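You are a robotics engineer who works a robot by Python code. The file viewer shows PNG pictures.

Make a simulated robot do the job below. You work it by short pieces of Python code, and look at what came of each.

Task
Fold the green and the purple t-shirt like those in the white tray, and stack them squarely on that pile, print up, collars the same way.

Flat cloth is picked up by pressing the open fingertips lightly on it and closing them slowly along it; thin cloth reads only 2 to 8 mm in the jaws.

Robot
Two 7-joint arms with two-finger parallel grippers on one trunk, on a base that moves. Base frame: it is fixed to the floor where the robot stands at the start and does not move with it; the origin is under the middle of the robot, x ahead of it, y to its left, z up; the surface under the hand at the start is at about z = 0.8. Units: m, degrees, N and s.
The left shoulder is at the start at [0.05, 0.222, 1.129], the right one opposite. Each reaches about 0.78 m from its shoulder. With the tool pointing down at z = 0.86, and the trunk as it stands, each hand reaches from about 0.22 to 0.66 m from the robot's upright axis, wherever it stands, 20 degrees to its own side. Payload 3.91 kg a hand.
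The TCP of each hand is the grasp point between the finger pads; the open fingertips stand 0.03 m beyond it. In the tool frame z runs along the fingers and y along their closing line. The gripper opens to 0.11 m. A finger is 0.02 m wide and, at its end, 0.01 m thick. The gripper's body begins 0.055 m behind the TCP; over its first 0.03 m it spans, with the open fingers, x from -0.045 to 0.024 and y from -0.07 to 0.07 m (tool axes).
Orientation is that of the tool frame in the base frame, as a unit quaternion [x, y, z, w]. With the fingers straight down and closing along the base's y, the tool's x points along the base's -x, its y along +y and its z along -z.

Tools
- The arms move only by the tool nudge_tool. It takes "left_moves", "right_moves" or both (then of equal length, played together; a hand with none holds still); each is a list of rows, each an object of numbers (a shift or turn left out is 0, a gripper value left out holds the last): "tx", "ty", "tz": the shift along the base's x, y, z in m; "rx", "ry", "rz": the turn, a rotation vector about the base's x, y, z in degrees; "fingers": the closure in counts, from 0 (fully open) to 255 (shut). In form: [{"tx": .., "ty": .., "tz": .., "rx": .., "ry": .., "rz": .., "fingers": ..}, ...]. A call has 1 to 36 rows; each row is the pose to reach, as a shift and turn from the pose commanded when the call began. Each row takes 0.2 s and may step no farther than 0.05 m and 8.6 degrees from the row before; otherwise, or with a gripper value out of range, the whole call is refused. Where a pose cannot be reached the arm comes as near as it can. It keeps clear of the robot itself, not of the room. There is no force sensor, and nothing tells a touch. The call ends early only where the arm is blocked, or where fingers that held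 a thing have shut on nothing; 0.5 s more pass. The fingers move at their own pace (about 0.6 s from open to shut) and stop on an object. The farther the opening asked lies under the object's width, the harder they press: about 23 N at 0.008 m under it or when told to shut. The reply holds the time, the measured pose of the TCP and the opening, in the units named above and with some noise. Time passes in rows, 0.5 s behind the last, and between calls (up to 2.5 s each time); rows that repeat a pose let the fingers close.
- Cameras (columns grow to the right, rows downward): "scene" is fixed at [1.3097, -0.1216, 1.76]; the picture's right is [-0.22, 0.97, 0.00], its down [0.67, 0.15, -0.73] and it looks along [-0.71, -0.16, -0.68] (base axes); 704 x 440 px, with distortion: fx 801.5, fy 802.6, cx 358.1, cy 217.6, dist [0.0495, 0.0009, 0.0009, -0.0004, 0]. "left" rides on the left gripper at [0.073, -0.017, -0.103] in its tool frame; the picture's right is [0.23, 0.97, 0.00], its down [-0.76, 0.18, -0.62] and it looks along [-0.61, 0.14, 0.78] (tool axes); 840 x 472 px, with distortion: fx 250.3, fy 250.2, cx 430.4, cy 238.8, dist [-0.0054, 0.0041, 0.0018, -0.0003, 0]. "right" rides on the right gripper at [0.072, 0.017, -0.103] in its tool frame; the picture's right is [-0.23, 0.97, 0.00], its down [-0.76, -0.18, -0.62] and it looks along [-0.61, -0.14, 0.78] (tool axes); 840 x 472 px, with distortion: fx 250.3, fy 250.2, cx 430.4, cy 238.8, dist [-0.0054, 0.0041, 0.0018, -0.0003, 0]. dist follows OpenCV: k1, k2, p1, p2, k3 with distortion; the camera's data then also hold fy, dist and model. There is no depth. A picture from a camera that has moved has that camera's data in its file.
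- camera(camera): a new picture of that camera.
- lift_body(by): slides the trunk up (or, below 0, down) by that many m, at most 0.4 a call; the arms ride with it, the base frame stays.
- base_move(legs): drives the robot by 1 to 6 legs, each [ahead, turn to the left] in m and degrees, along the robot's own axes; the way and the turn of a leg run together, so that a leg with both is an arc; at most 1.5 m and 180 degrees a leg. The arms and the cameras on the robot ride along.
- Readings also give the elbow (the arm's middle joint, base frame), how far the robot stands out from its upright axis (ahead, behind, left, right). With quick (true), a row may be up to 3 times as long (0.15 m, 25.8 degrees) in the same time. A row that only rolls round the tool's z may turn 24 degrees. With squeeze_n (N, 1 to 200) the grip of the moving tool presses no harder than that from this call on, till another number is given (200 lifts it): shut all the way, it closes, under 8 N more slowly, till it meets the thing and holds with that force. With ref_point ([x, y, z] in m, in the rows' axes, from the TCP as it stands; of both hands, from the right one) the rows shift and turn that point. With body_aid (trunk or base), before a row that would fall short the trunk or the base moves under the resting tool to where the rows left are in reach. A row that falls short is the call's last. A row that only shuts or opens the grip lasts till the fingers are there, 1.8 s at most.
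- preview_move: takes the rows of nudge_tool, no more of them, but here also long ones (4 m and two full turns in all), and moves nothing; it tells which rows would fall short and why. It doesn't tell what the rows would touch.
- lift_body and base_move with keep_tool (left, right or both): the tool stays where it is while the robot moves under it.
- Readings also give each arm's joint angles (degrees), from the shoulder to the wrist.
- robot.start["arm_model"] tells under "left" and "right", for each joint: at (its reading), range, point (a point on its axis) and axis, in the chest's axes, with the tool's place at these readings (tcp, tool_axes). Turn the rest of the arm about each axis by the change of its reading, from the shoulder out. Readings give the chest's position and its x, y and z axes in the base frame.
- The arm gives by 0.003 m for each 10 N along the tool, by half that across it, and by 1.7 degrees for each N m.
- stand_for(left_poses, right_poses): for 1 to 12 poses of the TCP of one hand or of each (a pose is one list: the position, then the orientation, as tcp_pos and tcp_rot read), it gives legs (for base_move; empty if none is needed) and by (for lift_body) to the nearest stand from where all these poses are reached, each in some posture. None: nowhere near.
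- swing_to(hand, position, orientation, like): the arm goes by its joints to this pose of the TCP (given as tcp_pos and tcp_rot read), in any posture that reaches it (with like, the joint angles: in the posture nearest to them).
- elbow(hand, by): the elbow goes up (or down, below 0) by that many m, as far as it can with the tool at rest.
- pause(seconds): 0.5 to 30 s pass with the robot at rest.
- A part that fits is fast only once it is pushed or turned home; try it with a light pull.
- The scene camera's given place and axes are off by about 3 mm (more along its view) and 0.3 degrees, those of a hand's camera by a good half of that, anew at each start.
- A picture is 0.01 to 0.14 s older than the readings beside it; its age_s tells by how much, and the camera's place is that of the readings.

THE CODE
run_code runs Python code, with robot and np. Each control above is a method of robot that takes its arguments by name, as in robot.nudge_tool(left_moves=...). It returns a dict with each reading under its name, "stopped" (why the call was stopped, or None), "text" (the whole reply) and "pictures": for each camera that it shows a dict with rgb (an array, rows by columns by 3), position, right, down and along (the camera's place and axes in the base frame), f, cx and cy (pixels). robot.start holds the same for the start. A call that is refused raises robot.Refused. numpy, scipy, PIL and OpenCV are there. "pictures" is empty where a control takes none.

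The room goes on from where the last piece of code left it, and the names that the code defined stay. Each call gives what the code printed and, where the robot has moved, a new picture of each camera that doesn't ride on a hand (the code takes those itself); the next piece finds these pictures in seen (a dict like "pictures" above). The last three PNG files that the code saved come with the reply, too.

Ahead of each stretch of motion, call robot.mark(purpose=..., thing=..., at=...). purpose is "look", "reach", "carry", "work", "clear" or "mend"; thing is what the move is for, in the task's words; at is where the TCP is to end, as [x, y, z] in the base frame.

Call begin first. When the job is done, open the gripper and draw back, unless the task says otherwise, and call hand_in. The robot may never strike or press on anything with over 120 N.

Request:
begin()

```text
The code runs in /workdir/runs/start0.
t: 0.0
left_tcp_pos: [0.4272, -0.0113, 1.1342]
left_tcp_rot: [-0.001, 1.0, 0.0, 0.0]
left_opening: 0.11
left_joint angles: [113.7, 8.6, -84.9, 76.6, -68.7, 103.3, -108.4]
left_elbow: [0.321, 0.247, 1.251]
right_tcp_pos: [0.3009, -0.3687, 1.0607]
right_tcp_rot: [0.001, 1.0, 0.001, -0.002]
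right_opening: 0.11
right_joint angles: [155.9, 86.8, -131.3, 122.8, -73.4, 108.9, -142.4]
right_elbow: [0.075, -0.519, 1.153]
trunk travel left (down, up): [-0.371, 0.111]
robot x, y, heading: [-0.0015, 0.0005, -0.0]
stands out: [0.47, 0.29, 0.31, 0.58]
chest position: [-0.0, -0.0, 1.1295]
chest axes: [[1.0, 0.0, 0.0], [0.0, 1.0, 0.0], [0.0, 0.0, 1.0]]
at 0 s; pictures: scene
```

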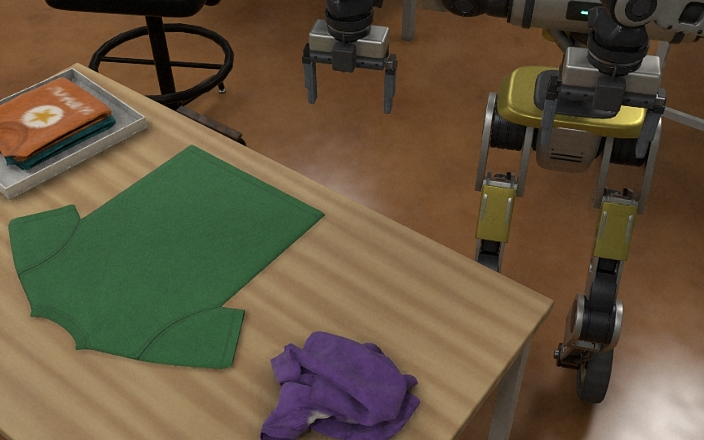

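```python
import numpy as np, cv2, json
from PIL import Image
print(robot.start.keys())
for k,v in robot.start.items():
    if k not in ('pictures',): print(k, v)
P={}
for c in ['scene','left','right']:
    r=robot.camera(camera=c)
    p=r['pictures'][c]; P[c]=p
    print({k:v for k,v in p.items() if k!='rgb'})
    im=Image.fromarray(p['rgb']); im.resize((im.width*2,im.height*2),Image.LANCZOS).save(f'{c}.png')
```

```text
dict_keys(['stopped', 'text', 't', 'left_tcp_pos', 'left_tcp_rot', 'left_opening', 'left_joint angles', 'left_elbow', 'right_tcp_pos', 'right_tcp_rot', 'right_opening', 'right_joint angles', 'right_elbow', 'trunk travel left (down, up)', 'robot x, y, heading', 'stands out', 'chest position', 'chest axes', 'pictures', 'arm_model'])
stopped None
text t: 0.0
left_tcp_pos: [0.4272, -0.0113, 1.1342]
left_tcp_rot: [-0.001, 1.0, 0.0, 0.0]
left_opening: 0.11
left_joint angles: [113.7, 8.6, -84.9, 76.6, -68.7, 103.3, -108.4]
left_elbow: [0.321, 0.247, 1.251]
right_tcp_pos: [0.3009, -0.3687, 1.0607]
right_tcp_rot: [0.001, 1.0, 0.001, -0.002]
right_opening: 0.11
right_joint angles: [155.9, 86.8, -131.3, 122.8, -73.4, 108.9, -142.4]
right_elbow: [0.075, -0.519, 1.153]
trunk travel left (down, up): [-0.371, 0.111]
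robot x, y, heading: [-0.0015, 0.0005, -0.0]
stands out: [0.47, 0.29, 0.31, 0.58]
chest position: [-0.0, -0.0, 1.1295]
chest axes: [[1.0, 0.0, 0.0], [0.0, 1.0, 0.0], [0.0, 0.0, 1.0]]
t 0.0
left_tcp_pos [0.4272, -0.0113, 1.1342]
left_tcp_rot [-0.001, 1.0, 0.0, 0.0]
left_opening 0.11
left_joint angles [113.7, 8.6, -84.9, 76.6, -68.7, 103.3, -108.4]
left_elbow [0.321, 0.247, 1.251]
right_tcp_pos [0.3009, -0.3687, 1.0607]
right_tcp_rot [0.001, 1.0, 0.001, -0.002]
right_opening 0.11
right_joint angles [155.9, 86.8, -131.3, 122.8, -73.4, 108.9, -142.4]
right_elbow [0.075, -0.519, 1.153]
trunk travel left (down, up) [-0.371, 0.111]
robot x, y, heading [-0.0015, 0.0005, -0.0]
stands out [0.47, 0.29, 0.31, 0.58]
chest position [-0.0, -0.0, 1.1295]
chest axes [[1.0, 0.0, 0.0], [0.0, 1.0, 0.0], [0.0, 0.0, 1.0]]
arm_model {'left': {'at': [113.74, 8.61, -84.89, 76.57, -68.65, 103.29, -108.41], 'range': [[-66.0, 170.0], [-23.0, 147.0], [-147.0, 147.0], [2.0, 144.0], [-164.0, 164.0], [-115.0, 115.0], [-172.0, 172.0]], 'point': [[0.05, 0.1578, 0.0], [0.05, 0.2222, 0.0], [0.1308, 0.2356, 0.0355], [0.3214, 0.2471, 0.1213], [0.3669, 0.1695, 0.1496], [0.4272, -0.0113, 0.1947], [0.4272, -0.0113, 0.1397]], 'axis': [[0.0, -1.0, 0.0], [-0.4026, 0.0, 0.9154], [-0.905, -0.1498, -0.3981], [0.4132, -0.0881, -0.9064], [-0.3081, 0.9231, -0.2301], [0.9486, 0.3166, 0.0001], [-0.0002, 0.0003, 1.0]], 'slides': [False, False, False, False, False, False, False], 'tcp': [0.4273, -0.0113, 0.0047], 'tool_axes': [[-1.0, -0.0009, -0.0002], [-0.0009, 1.0, -0.0003], [0.0002, -0.0003, -1.0]]}, 'right': {'at': [155.89, 86.81, -131.33, 122.81, -73.4, 108.87, -142.38], 'range': [[-66.0, 170.0], [-23.0, 147.0], [-147.0, 147.0], [2.0, 144.0], [-164.0, 164.0], [-115.0, 115.0], [-172.0, 172.0]], 'point': [[0.05, -0.1578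, 0.0], [0.05, -0.2222, 0.0], [0.052, -0.3114, 0.0045], [0.0749, -0.5185, 0.0234], [0.1545, -0.4818, 0.0583], [0.3017, -0.3689, 0.1212], [0.3014, -0.3689, 0.0662]], 'axis': [[0.0, -1.0, 0.0], [0.9128, 0.0, -0.4084], [0.0227, -0.9984, 0.0508], [-0.4161, 0.0368, 0.9086], [0.7517, 0.5762, 0.3209], [-0.6093, 0.793, 0.0033], [-0.0041, 0.001, -1.0]], 'slides': [False, False, False, False, False, False, False], 'tcp': [0.3009, -0.3687, -0.0688], 'tool_axes': [[-1.0, 0.0015, 0.0041], [0.0015, 1.0, 0.001], [-0.0041, 0.001, -1.0]]}}
{'position': array([ 1.3097, -0.1216,  1.76  ]), 'right': array([-0.2241,  0.9746,  0.    ]), 'down': array([ 0.6654,  0.153 , -0.7307]), 'along': array([-0.7121, -0.1637, -0.6827]), 'f': 801.5, 'cx': 358.1, 'cy': 217.6, 'fy': 802.6, 'dist': array([ 0.0495,  0.0009,  0.0009, -0.0004,  0.    ]), 'model': 'radial', 'age_s': 0.08}
{'position': array([ 0.3543, -0.0281,  1.2374]), 'right': array([-2.286e-01,  9.735e-01, -5.000e-04]), 'down': array([0.7615, 0.1791, 0.6229]), 'along': array([ 0.6064,  0.1419, -0.7824]), 'f': 250.3, 'cx': 430.4, 'cy': 238.8, 'fy': 250.2, 'dist': array([-0.0054,  0.0041,  0.0018, -0.0003,  0.    ]), 'model': 'radial', 'age_s': 0.083}
{'position': array([ 0.2286, -0.3522,  1.1644]), 'right': array([ 2.283e-01,  9.736e-01, -5.000e-04]), 'down': array([ 0.7642, -0.1789,  0.6197]), 'along': array([ 0.6032, -0.1419, -0.7849]), 'f': 250.3, 'cx': 430.4, 'cy': 238.8, 'fy': 250.2, 'dist': array([-0.0054,  0.0041,  0.0018, -0.0003,  0.    ]), 'model': 'radial', 'age_s': 0.073}
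at 0 s; pictures: scene.png, left.png, right.png
```

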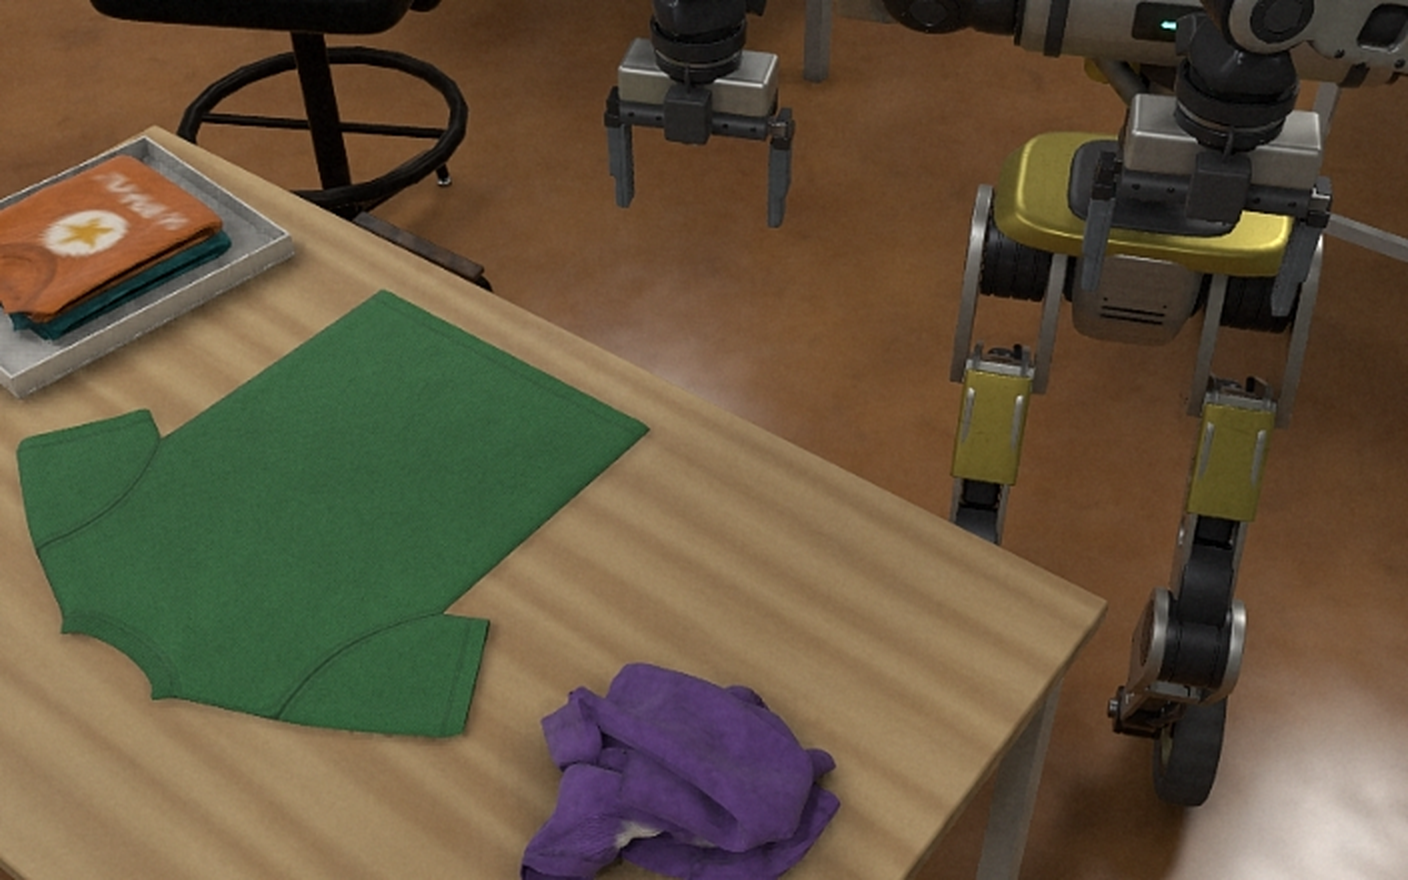

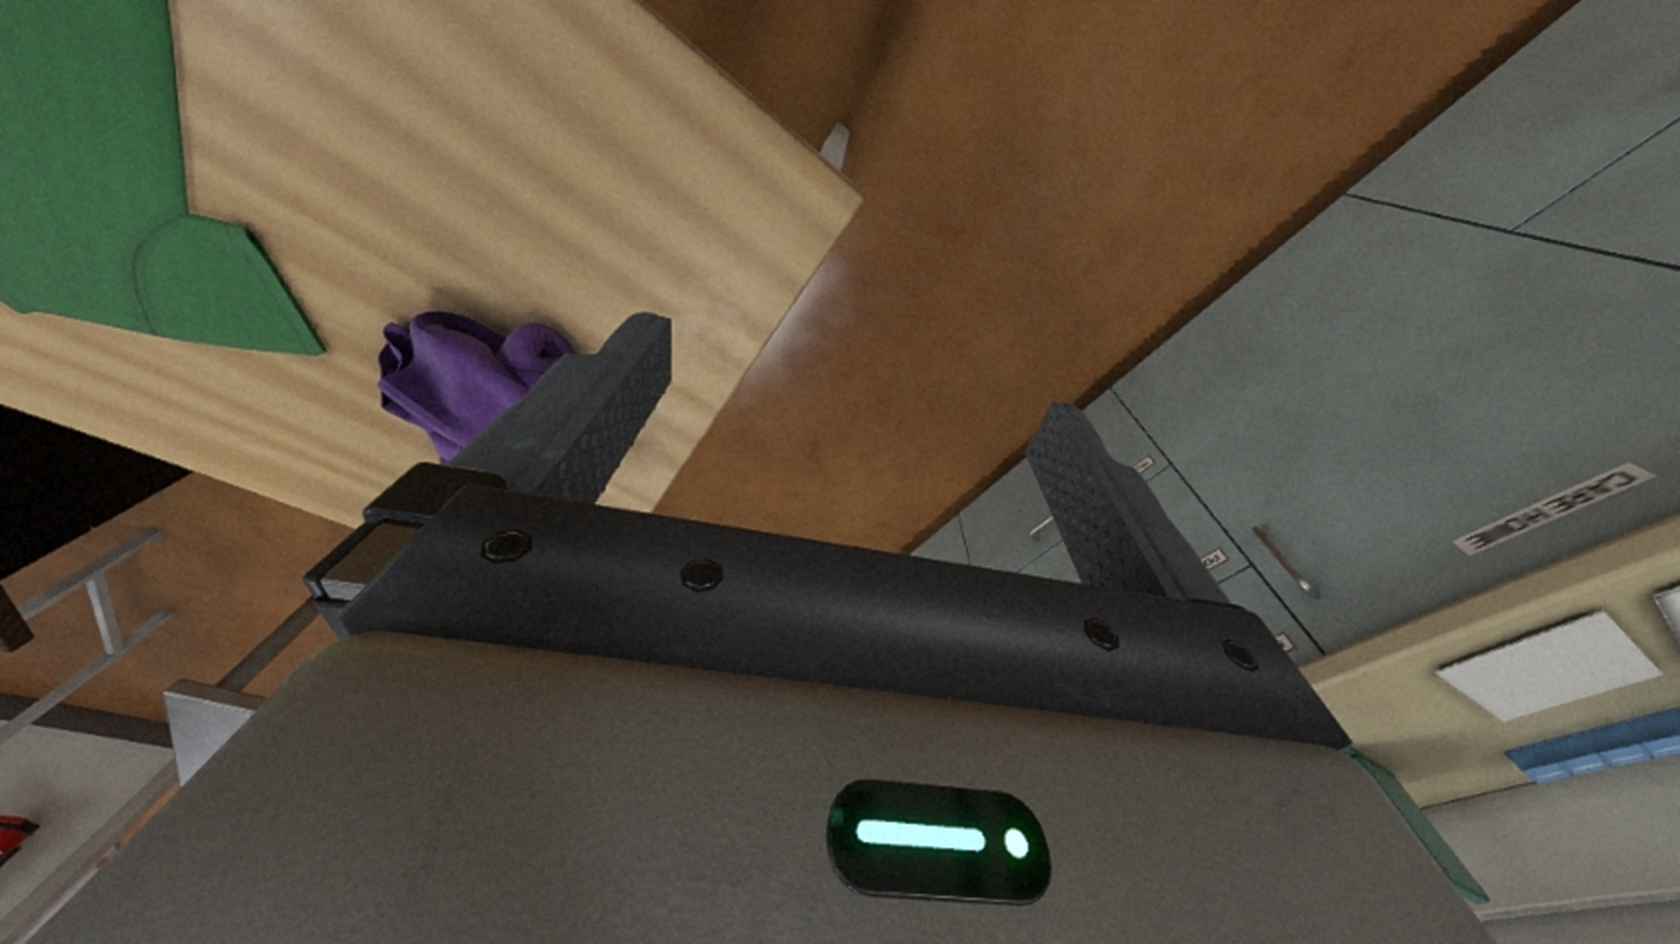

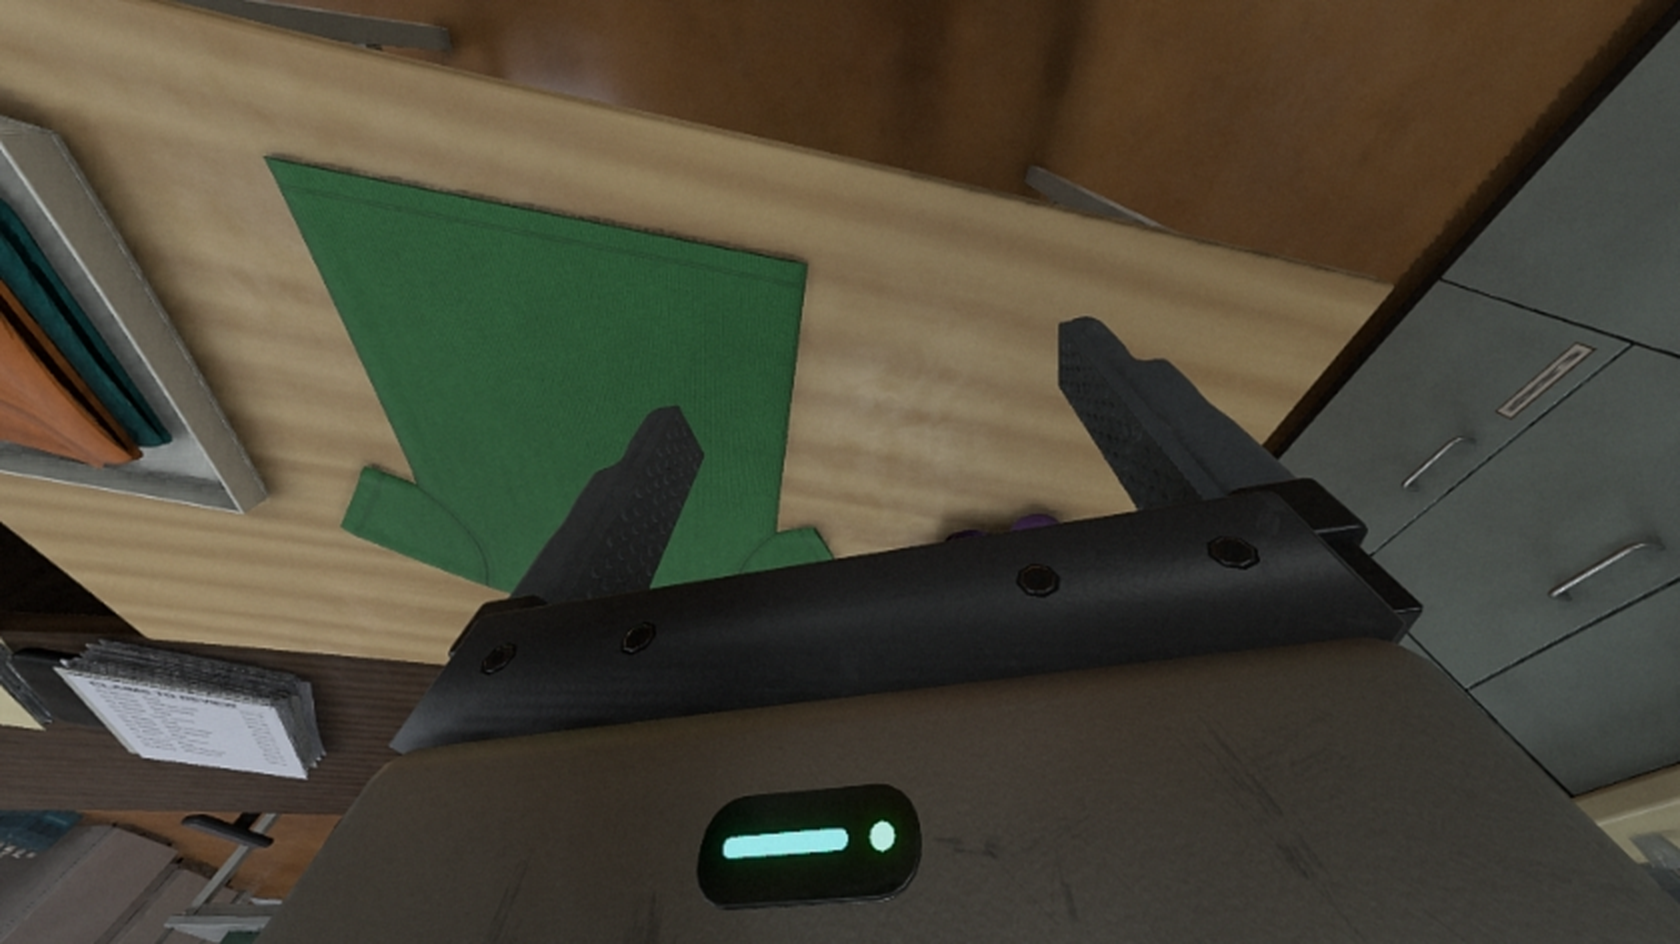

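```python
from scipy.spatial.transform import Rotation as Rot
def camR(p):
    R=np.array([p['right'],p['down'],p['along']],float)
    u,s,vt=np.linalg.svd(R); return u@vt
def camK(p): return np.array([[p['f'],0,p['cx']],[0,p['fy'],p['cy']],[0,0,1.]])
def proj(p,X):
    X=np.asarray(X,float); sh=X.shape[:-1]
    c=(X.reshape(-1,3)-p['position'])@camR(p).T
    z=c[:,2]; x=c[:,0]/z; y=c[:,1]/z
    k1,k2,p1,p2,k3=p['dist']; r2=x*x+y*y
    f=1+k1*r2+k2*r2**2+k3*r2**3
    xd=x*f+2*p1*x*y+p2*(r2+2*x*x); yd=y*f+p1*(r2+2*y*y)+2*p2*x*y
    uv=np.stack([xd*p['f']+p['cx'],yd*p['fy']+p['cy']],-1)
    uv[(z<=0.01)|(r2>5)]=-1e4
    return uv.reshape(sh+(2,))
def ray(p,uv):
    n=cv2.undistortPoints(np.array(uv,float).reshape(-1,1,2),camK(p),np.array(p['dist'],float)).reshape(-1,2)
    d=np.c_[n,np.ones(len(n))]@camR(p); return d/np.linalg.norm(d,axis=1,keepdims=True)
def bp(p,uv,z):
    d=ray(p,uv); t=(z-p['position'][2])/d[:,2]; X=p['position']+d*t[:,None]
    return X[0] if np.ndim(uv)==1 else X
def tri(obs):
    A=np.zeros((3,3));b=np.zeros(3)
    for p,uv in obs:
        d=ray(p,uv)[0]; M=np.eye(3)-np.outer(d,d); A+=M; b+=M@p['position']
    X=np.linalg.solve(A,b)
    return X,[float(np.linalg.norm(np.cross(X-p['position'],ray(p,uv)[0]))) for p,uv in obs]
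S,L,R_=P['scene'],P['left'],P['right']
h=lambda a,b:(a/2-0.25,b/2-0.25)
for n,o in {'hemR':[(S,h(384,290)),(R_,h(265,157))],'hemL':[(S,h(650,429)),(R_,h(807,264))],
 'tablecorner':[(S,h(1106,603)),(R_,h(1393,286)),(L,h(861,200))],
 'slL_in':[(S,h(489,620)),(L,h(247,228)),(R_,h(814,528))],'slL_out':[(S,h(464,735)),(L,h(326,352))],
 'slR_in':[(S,h(148,410)),(R_,h(366,466))],'slR_out':[(S,h(20,442)),(R_,h(342,527))],
 'pitL':[(S,h(443,612)),(L,h(188,214)),(R_,h(777,532))],'pitR':[(S,h(161,438)),(R_,h(416,483))],
 'traycorner_near':[(S,h(292,238)),(R_,h(14,118))],'traycorner_far':[(S,h(14,378)),(R_,h(245,512))]}.items():
    X,e=tri(o); print(n,X.round(4),np.round(e,4))
```

```text
hemR [ 0.1802 -0.7126  0.8021] [0.0015 0.0015]
hemL [ 0.315  -0.4108  0.8018] [0.0003 0.0003]
tablecorner [ 0.425  -0.0104  0.799 ] [0.0011 0.0015 0.0016]
slL_in [ 0.5549 -0.4774  0.8045] [0.0016 0.0019 0.0008]
slL_out [ 0.6592 -0.4625  0.8012] [0.0032 0.0032]
slR_in [ 0.3903 -0.8497  0.8022] [0.0005 0.0005]
slR_out [ 0.4497 -0.939   0.7995] [0.0008 0.0008]
pitL [ 0.5539 -0.5159  0.8031] [0.0019 0.002  0.0002]
pitR [ 0.4186 -0.8236  0.7999] [0.0008 0.0008]
traycorner_near [ 0.1368 -0.8229  0.8116] [0.0015 0.0015]
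traycorner_far [ 0.3987 -0.9666  0.8245] [0.001 0.001]
at 0 s; pictures: none, as the robot has not moved
```

```python
ZT=0.799
e=bp(S,[h(155,126),h(1106,603),h(905,879),h(640,370)],ZT); print(e)
d=e[1]-e[0]; print(np.degrees(np.arctan2(d[1],d[0]))-90, np.linalg.norm(d))
d2=e[2]-e[1]; print(np.degrees(np.arctan2(d2[1],d2[0])))
TH=np.arctan2(d[1],d[0])-np.pi/2
U=np.array([np.cos(TH),np.sin(TH),0]); V=np.array([-np.sin(TH),np.cos(TH),0])
# table frame: origin = base origin, u ahead (into table), v to left
def W(u,v,z=ZT): return u*U+v*V+np.array([0,0,z])
def T(X):
    X=np.asarray(X,float); return np.stack([X@U,X@V,X[...,2]],-1)
print(T(e))
def ortho(p,ur=(0.3,1.15),vr=(-1.15,0.3),z=ZT,s=1000,grid=True,step=0.1):
    us=np.arange(ur[1],ur[0],-1/s); vs=np.arange(vr[1],vr[0],-1/s)
    vv,uu=np.meshgrid(vs,us)
    X=uu[...,None]*U+vv[...,None]*V+np.array([0,0,z])
    uv=proj(p,X).astype(np.float32)
    im=cv2.remap(p['rgb'],uv[...,0],uv[...,1],cv2.INTER_CUBIC)
    if grid:
        ov=im.copy()
        for u in np.arange(np.ceil(ur[0]/step)*step,ur[1],step):
            y=int(round((ur[1]-u)*s)); cv2.line(ov,(0,y),(im.shape[1],y),(255,255,255),1)
        for v in np.arange(np.ceil(vr[0]/step)*step,vr[1],step):
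            x=int(round((vr[1]-v)*s)); cv2.line(ov,(x,0),(x,im.shape[0]),(255,255,255),1)
        im=cv2.addWeighted(im,0.75,ov,0.25,0)
        for u in np.arange(np.ceil(ur[0]/step)*step,ur[1],step):
            y=int(round((ur[1]-u)*s)); cv2.putText(im,f'{u:.2f}',(2,y-2),0,0.45,(255,255,0),1)
        for v in np.arange(np.ceil(vr[0]/step)*step,vr[1],step):
            x=int(round((vr[1]-v)*s)); cv2.putText(im,f'{v:.2f}',(x+2,12),0,0.45,(255,255,0),1)
    return im
def save(n,im): Image.fromarray(im).save(n)
save('o1.png',ortho(S)); save('o2.png',ortho(R_)); save('o3.png',ortho(L))
```

```text
[[-0.0389695  -1.06330427  0.799     ]
 [ 0.42635562 -0.01003962  0.799     ]
 [ 0.70547249 -0.12999585  0.799     ]
 [ 0.23713002 -0.44045694  0.799     ]]
-23.835513698577472 1.151474661113157
-23.256613731846688
[[ 0.39404861 -0.98836243  0.799     ]
 [ 0.39404861  0.16311224  0.799     ]
 [ 0.69783522  0.16618171  0.799     ]
 [ 0.39489913 -0.30706291  0.799     ]]
at 0 s; pictures: o1.png, o2.png, o3.png
```

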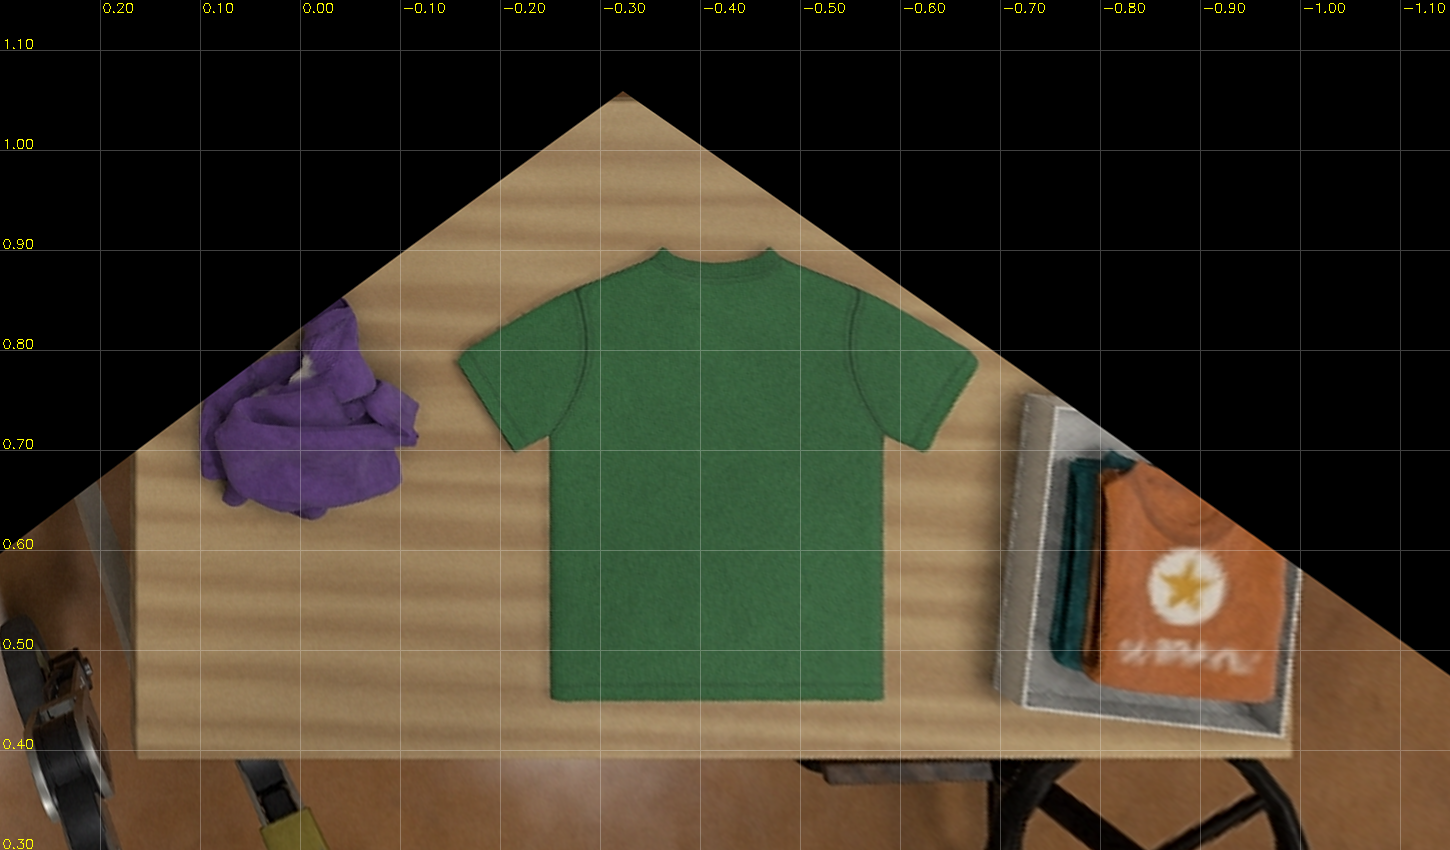

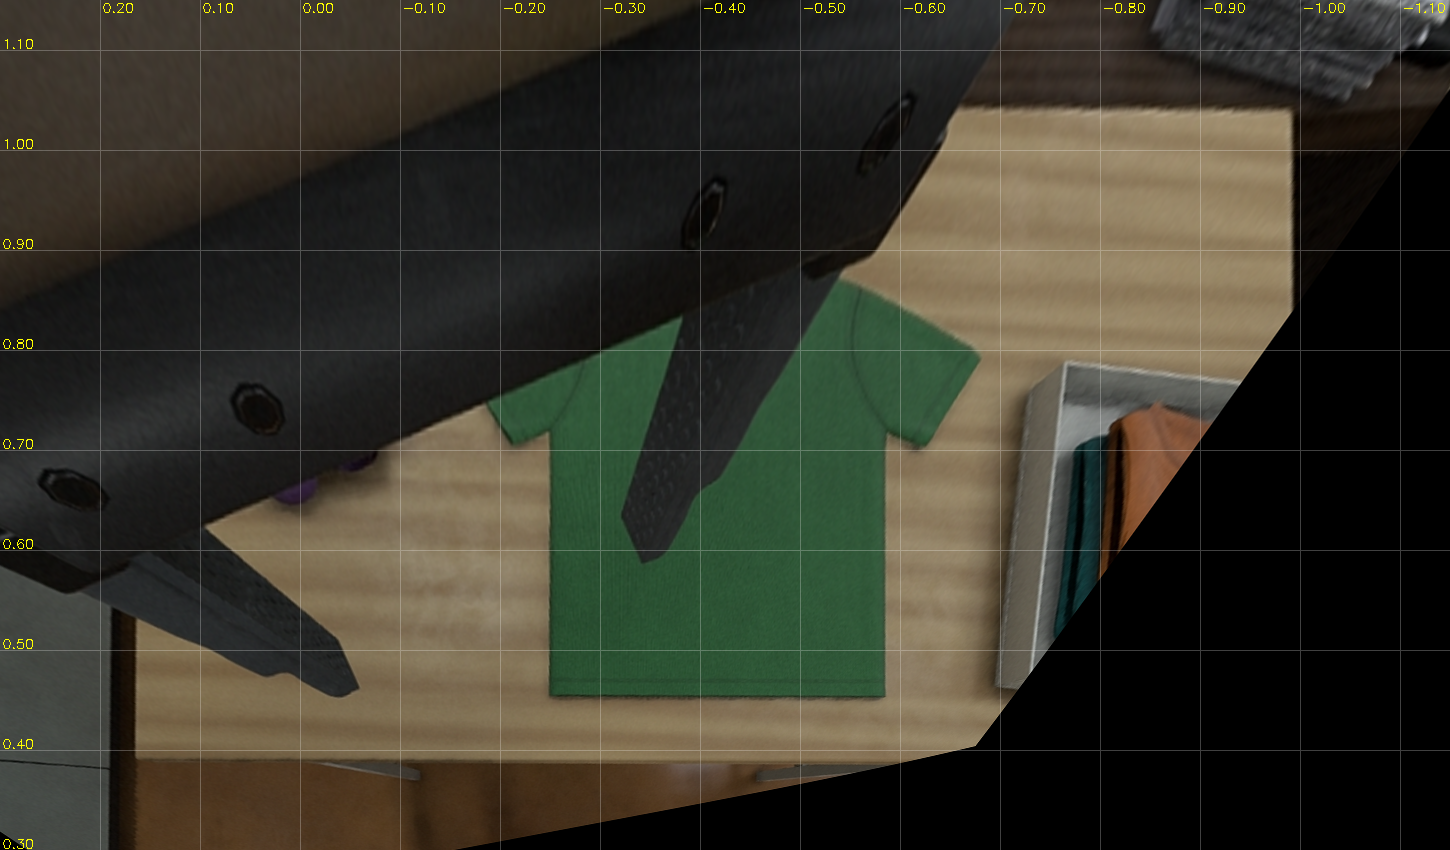

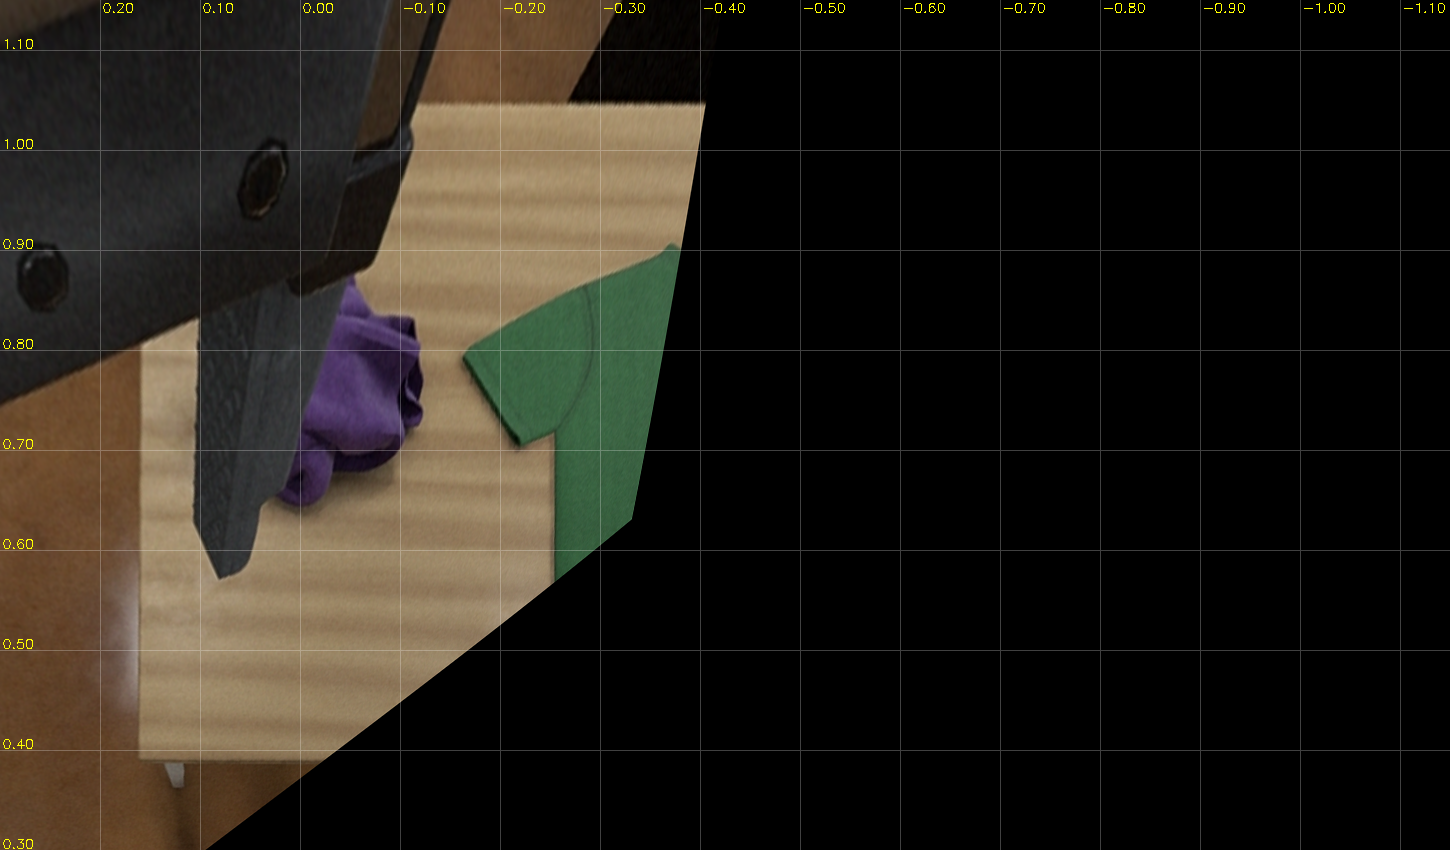

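```python
def shot(c,n=4):
    ps=[robot.camera(camera=c)['pictures'][c] for i in range(n)]
    p=dict(ps[-1]); p['rgb']=np.mean([q['rgb'].astype(float) for q in ps],0).round().astype(np.uint8)
    p['position']=np.mean([q['position'] for q in ps],0)
    return p
def crop(p,x0,y0,x1,y1,k=6,gain=1.0):
    im=p['rgb'][y0:y1,x0:x1].astype(float)
    im=(255*(im/255)**(1/gain)).clip(0,255).astype(np.uint8)
    return cv2.resize(im,None,fx=k,fy=k,interpolation=cv2.INTER_CUBIC)
S=shot('scene',8); R_=shot('right',6); L=shot('left',6)
save('a.png',crop(S,0,50,170,210,7,1.3)); save('b.png',crop(S,240,315,440,440,7,1.4)); save('c.png',crop(R_,0,50,160,280,5,1.4))
```

```text
at 0 s; pictures: a.png, b.png, c.png
```

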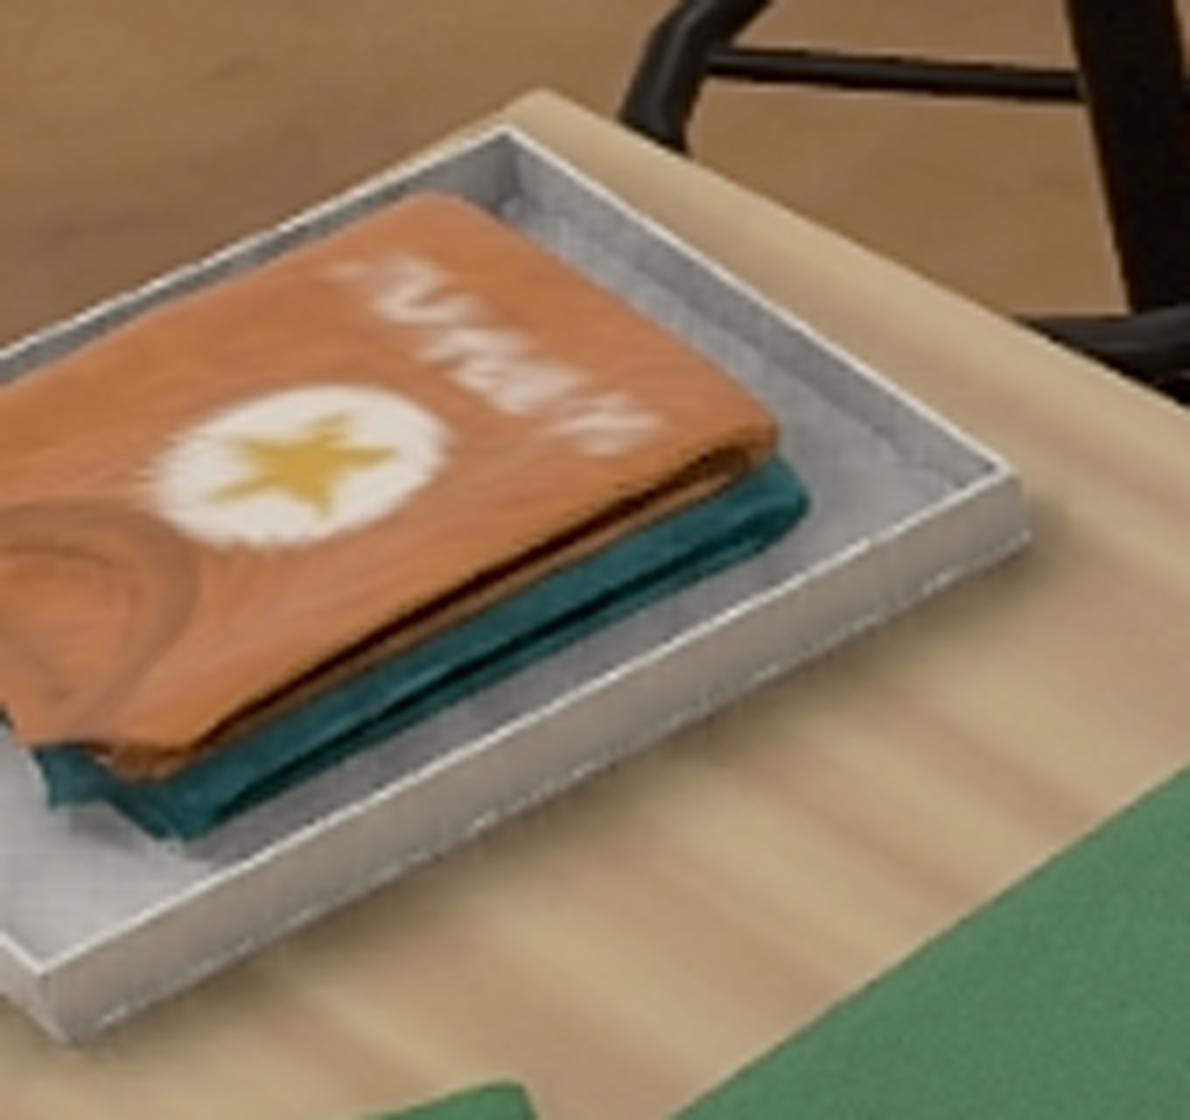

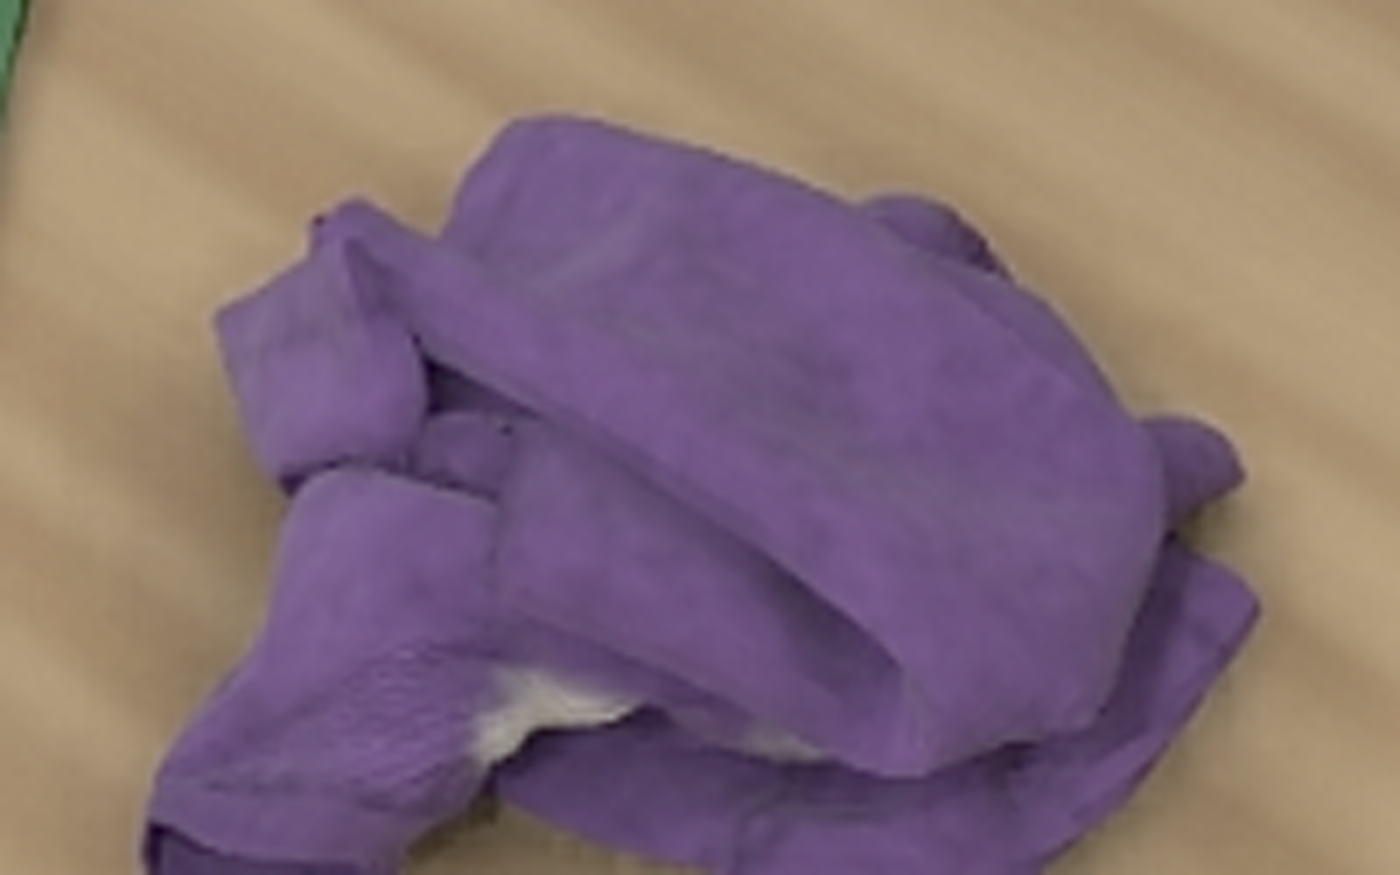

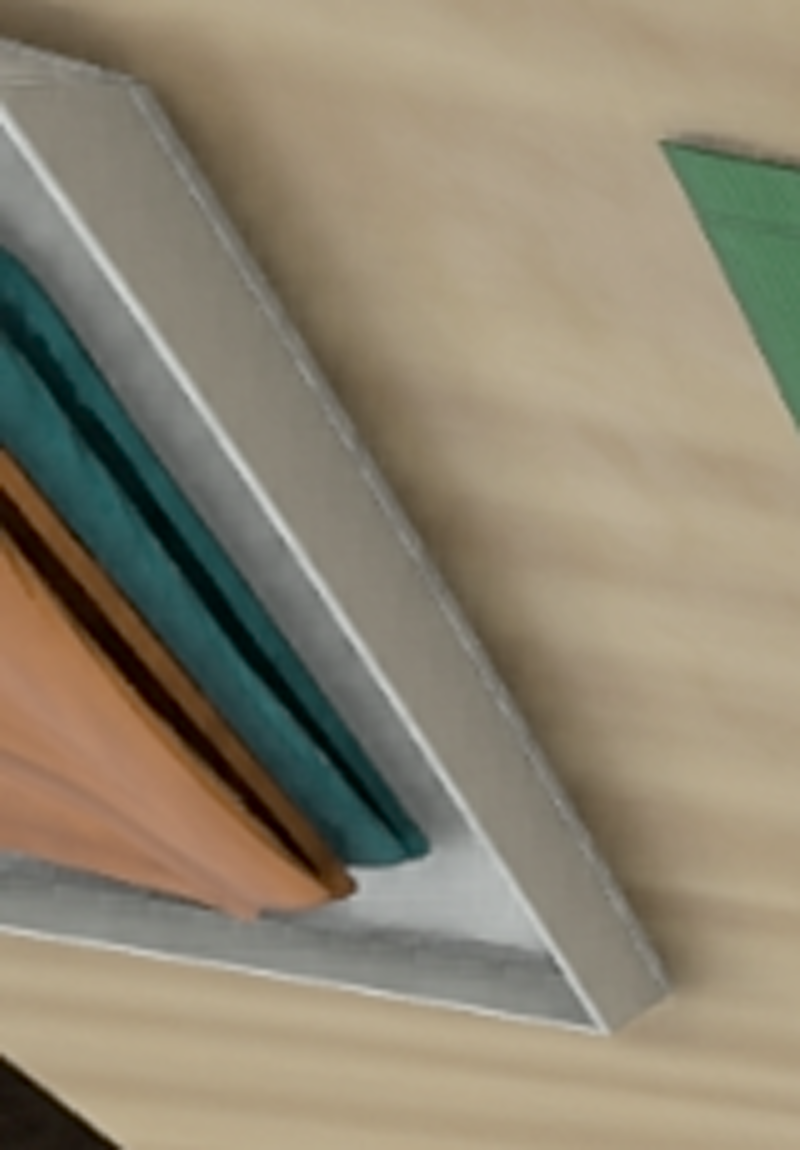

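```python
sa=lambda x,y:((x+.5)/7-.5,50+(y+.5)/7-.5); rc=lambda x,y:((x+.5)/5-.5,50+(y+.5)/5-.5)
for n,o in {'collar tip':[(S,sa(25,745)),(R_,rc(250,917))],'orange corner':[(S,sa(150,778)),(R_,rc(352,890))],'teal corner':[(S,sa(190,838)),(R_,rc(425,855))],
 'rim far':[(S,sa(42,972)),(R_,rc(608,1030))],'foot far':[(S,sa(75,1045)),(R_,rc(672,995))],'foot near':[(S,sa(1030,540)),(R_,rc(140,80))]}.items():
    X,e=tri(o); print(n,T(X).round(4),np.round(e,4))
save('o1.png',ortho(S,(0.38,0.85),(-1.05,-0.6),z=0.835,s=2000,step=0.05)); save('o2.png',ortho(R_,(0.38,0.85),(-1.05,-0.6),z=0.835,s=2000,step=0.05))
print(T(bp(S,[sa(505,130),sa(1008,468),sa(42,972)],0.826)))
```

```text
collar tip [ 0.7085 -0.794   0.8338] [0.0007 0.0007]
orange corner [ 0.695  -0.7628  0.8293] [0.0008 0.0008]
teal corner [ 0.6929 -0.7583  0.8106] [0.0014 0.0014]
rim far [ 0.7559 -0.7256  0.8241] [0.0008 0.0008]
foot far [ 0.7566 -0.7224  0.8026] [0.0016 0.0016]
foot near [ 0.4636 -0.6927  0.7999] [0.0005 0.0005]
[[ 0.43860717 -0.9412821   0.826     ]
 [ 0.46589164 -0.69192804  0.826     ]
 [ 0.7573031  -0.72203117  0.826     ]]
at 0 s; pictures: o1.png, o2.png
```

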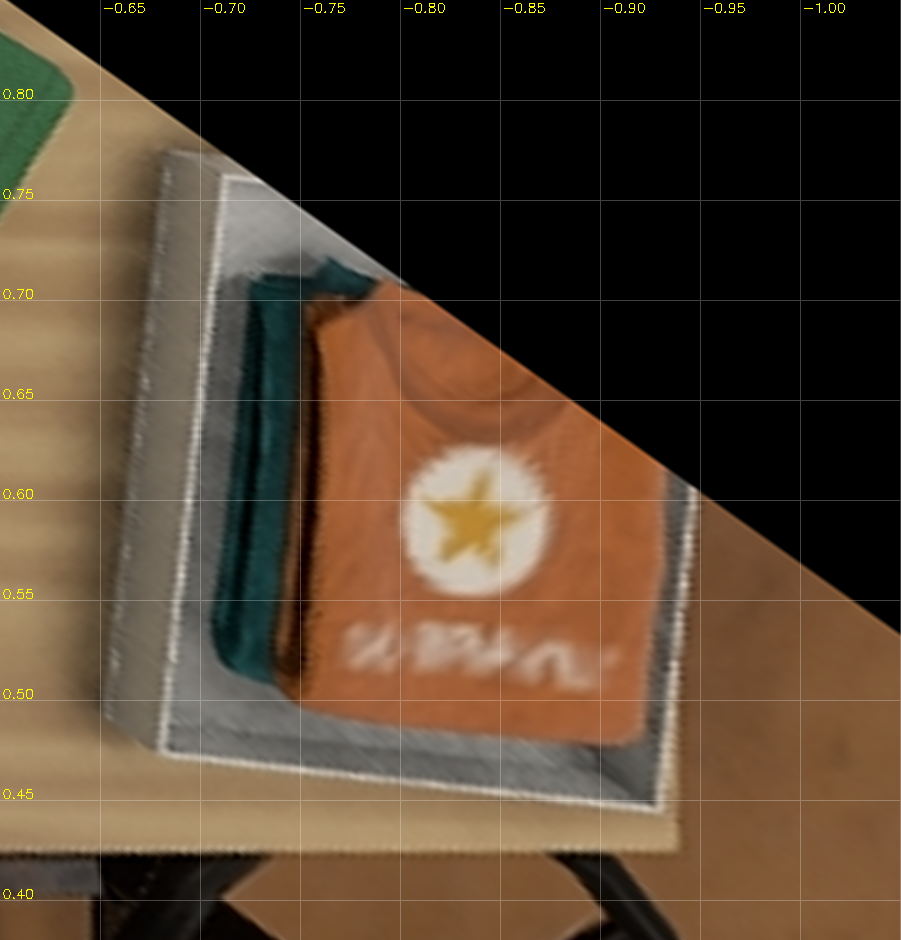

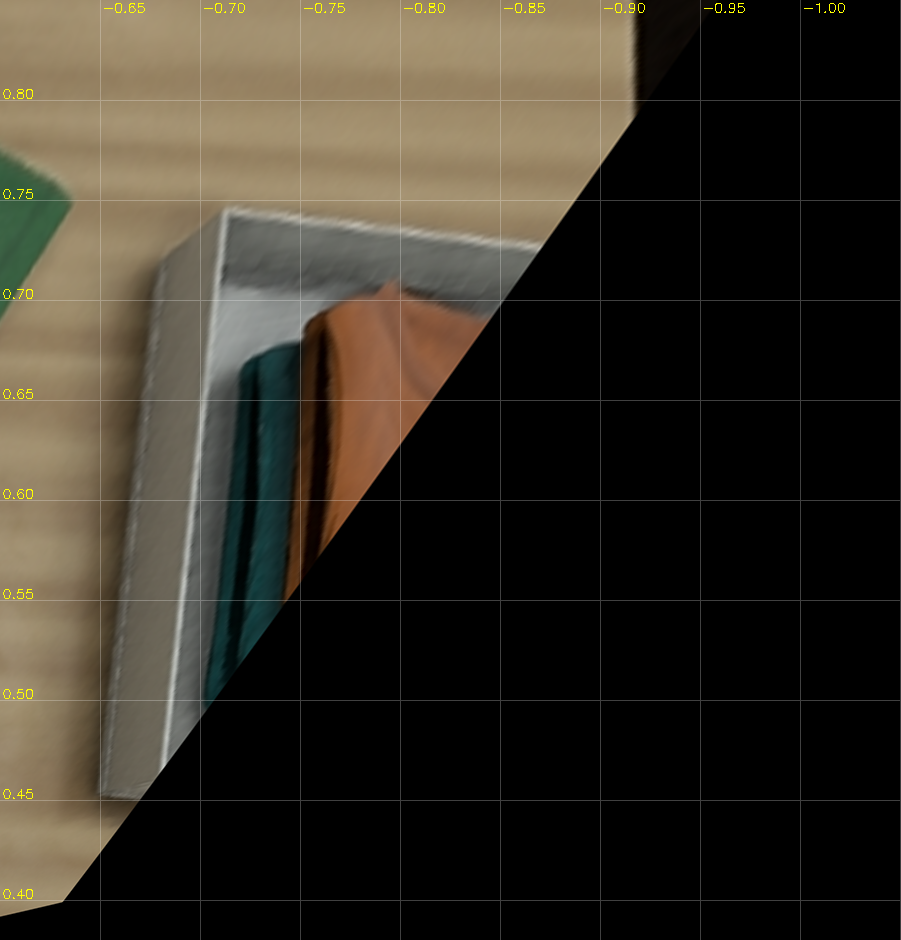

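```python
import time
save('a.png',crop(S,50,0,280,160,5,1.8)); save('b.png',crop(S,440,0,704,440,3,1.5)); save('c.png',crop(R_,60,0,640,130,3,1.8))
print('stool glide',T(bp(S,h(445,184),0)))
for z in (0.05,0.1,0.15): print('leg end',z,T(bp(S,h(484,272),z)),T(bp(R_,h(447,38),z)))
print(tri([(S,h(484,268)),(R_,h(445,27))]))
for z in (0.2,0.3,0.4): print('ring',z,T(bp(S,[h(178,135),h(466,118),h(322,50),h(330,210)],z)).round(3))
print('wheel',bp(S,h(1190,800),0))
for z in (0.5,0.6,0.7,0.8): print('hip',z,bp(S,[h(1000,225),h(1290,265),h(1140,255)],z).round(3))
```

```text
stool glide [-0.51633972 -1.55401282  0.        ]
leg end 0.05 [-0.31052645 -1.2552678   0.05      ] [ 0.41872268 -0.92309346  0.05      ]
leg end 0.1 [-0.2649808  -1.20634075  0.1       ] [ 0.41570349 -0.89198646  0.1       ]
leg end 0.15 [-0.21943514 -1.15741371  0.15      ] [ 0.4126843  -0.86087945  0.15      ]
(array([ 0.14990413, -0.59522799,  0.80555535]), [0.027856995823777556, 0.027856995823777566])
ring 0.2 [[-0.143 -1.81   0.2  ]
 [-0.49  -1.445  0.2  ]
 [-0.501 -1.828  0.2  ]
 [-0.145 -1.429  0.2  ]]
ring 0.3 [[-0.054 -1.667  0.3  ]
 [-0.379 -1.326  0.3  ]
 [-0.389 -1.684  0.3  ]
 [-0.056 -1.311  0.3  ]]
ring 0.4 [[ 0.035 -1.524  0.4  ]
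 [-0.268 -1.206  0.4  ]
 [-0.277 -1.54   0.4  ]
 [ 0.033 -1.193  0.4  ]]
wheel [5.37686337e-03 2.03597007e-01 2.22044605e-16]
hip 0.5 [[-0.491 -0.147  0.5  ]
 [-0.485  0.225  0.5  ]
 [-0.464  0.037  0.5  ]]
hip 0.6 [[-0.348 -0.145  0.6  ]
 [-0.342  0.197  0.6  ]
 [-0.323  0.024  0.6  ]]
hip 0.7 [[-0.205 -0.143  0.7  ]
 [-0.2    0.17   0.7  ]
 [-0.183  0.012  0.7  ]]
hip 0.8 [[-0.062 -0.141  0.8  ]
 [-0.057  0.142  0.8  ]
 [-0.042 -0.001  0.8  ]]
at 0 s; pictures: a.png, b.png, c.png
```

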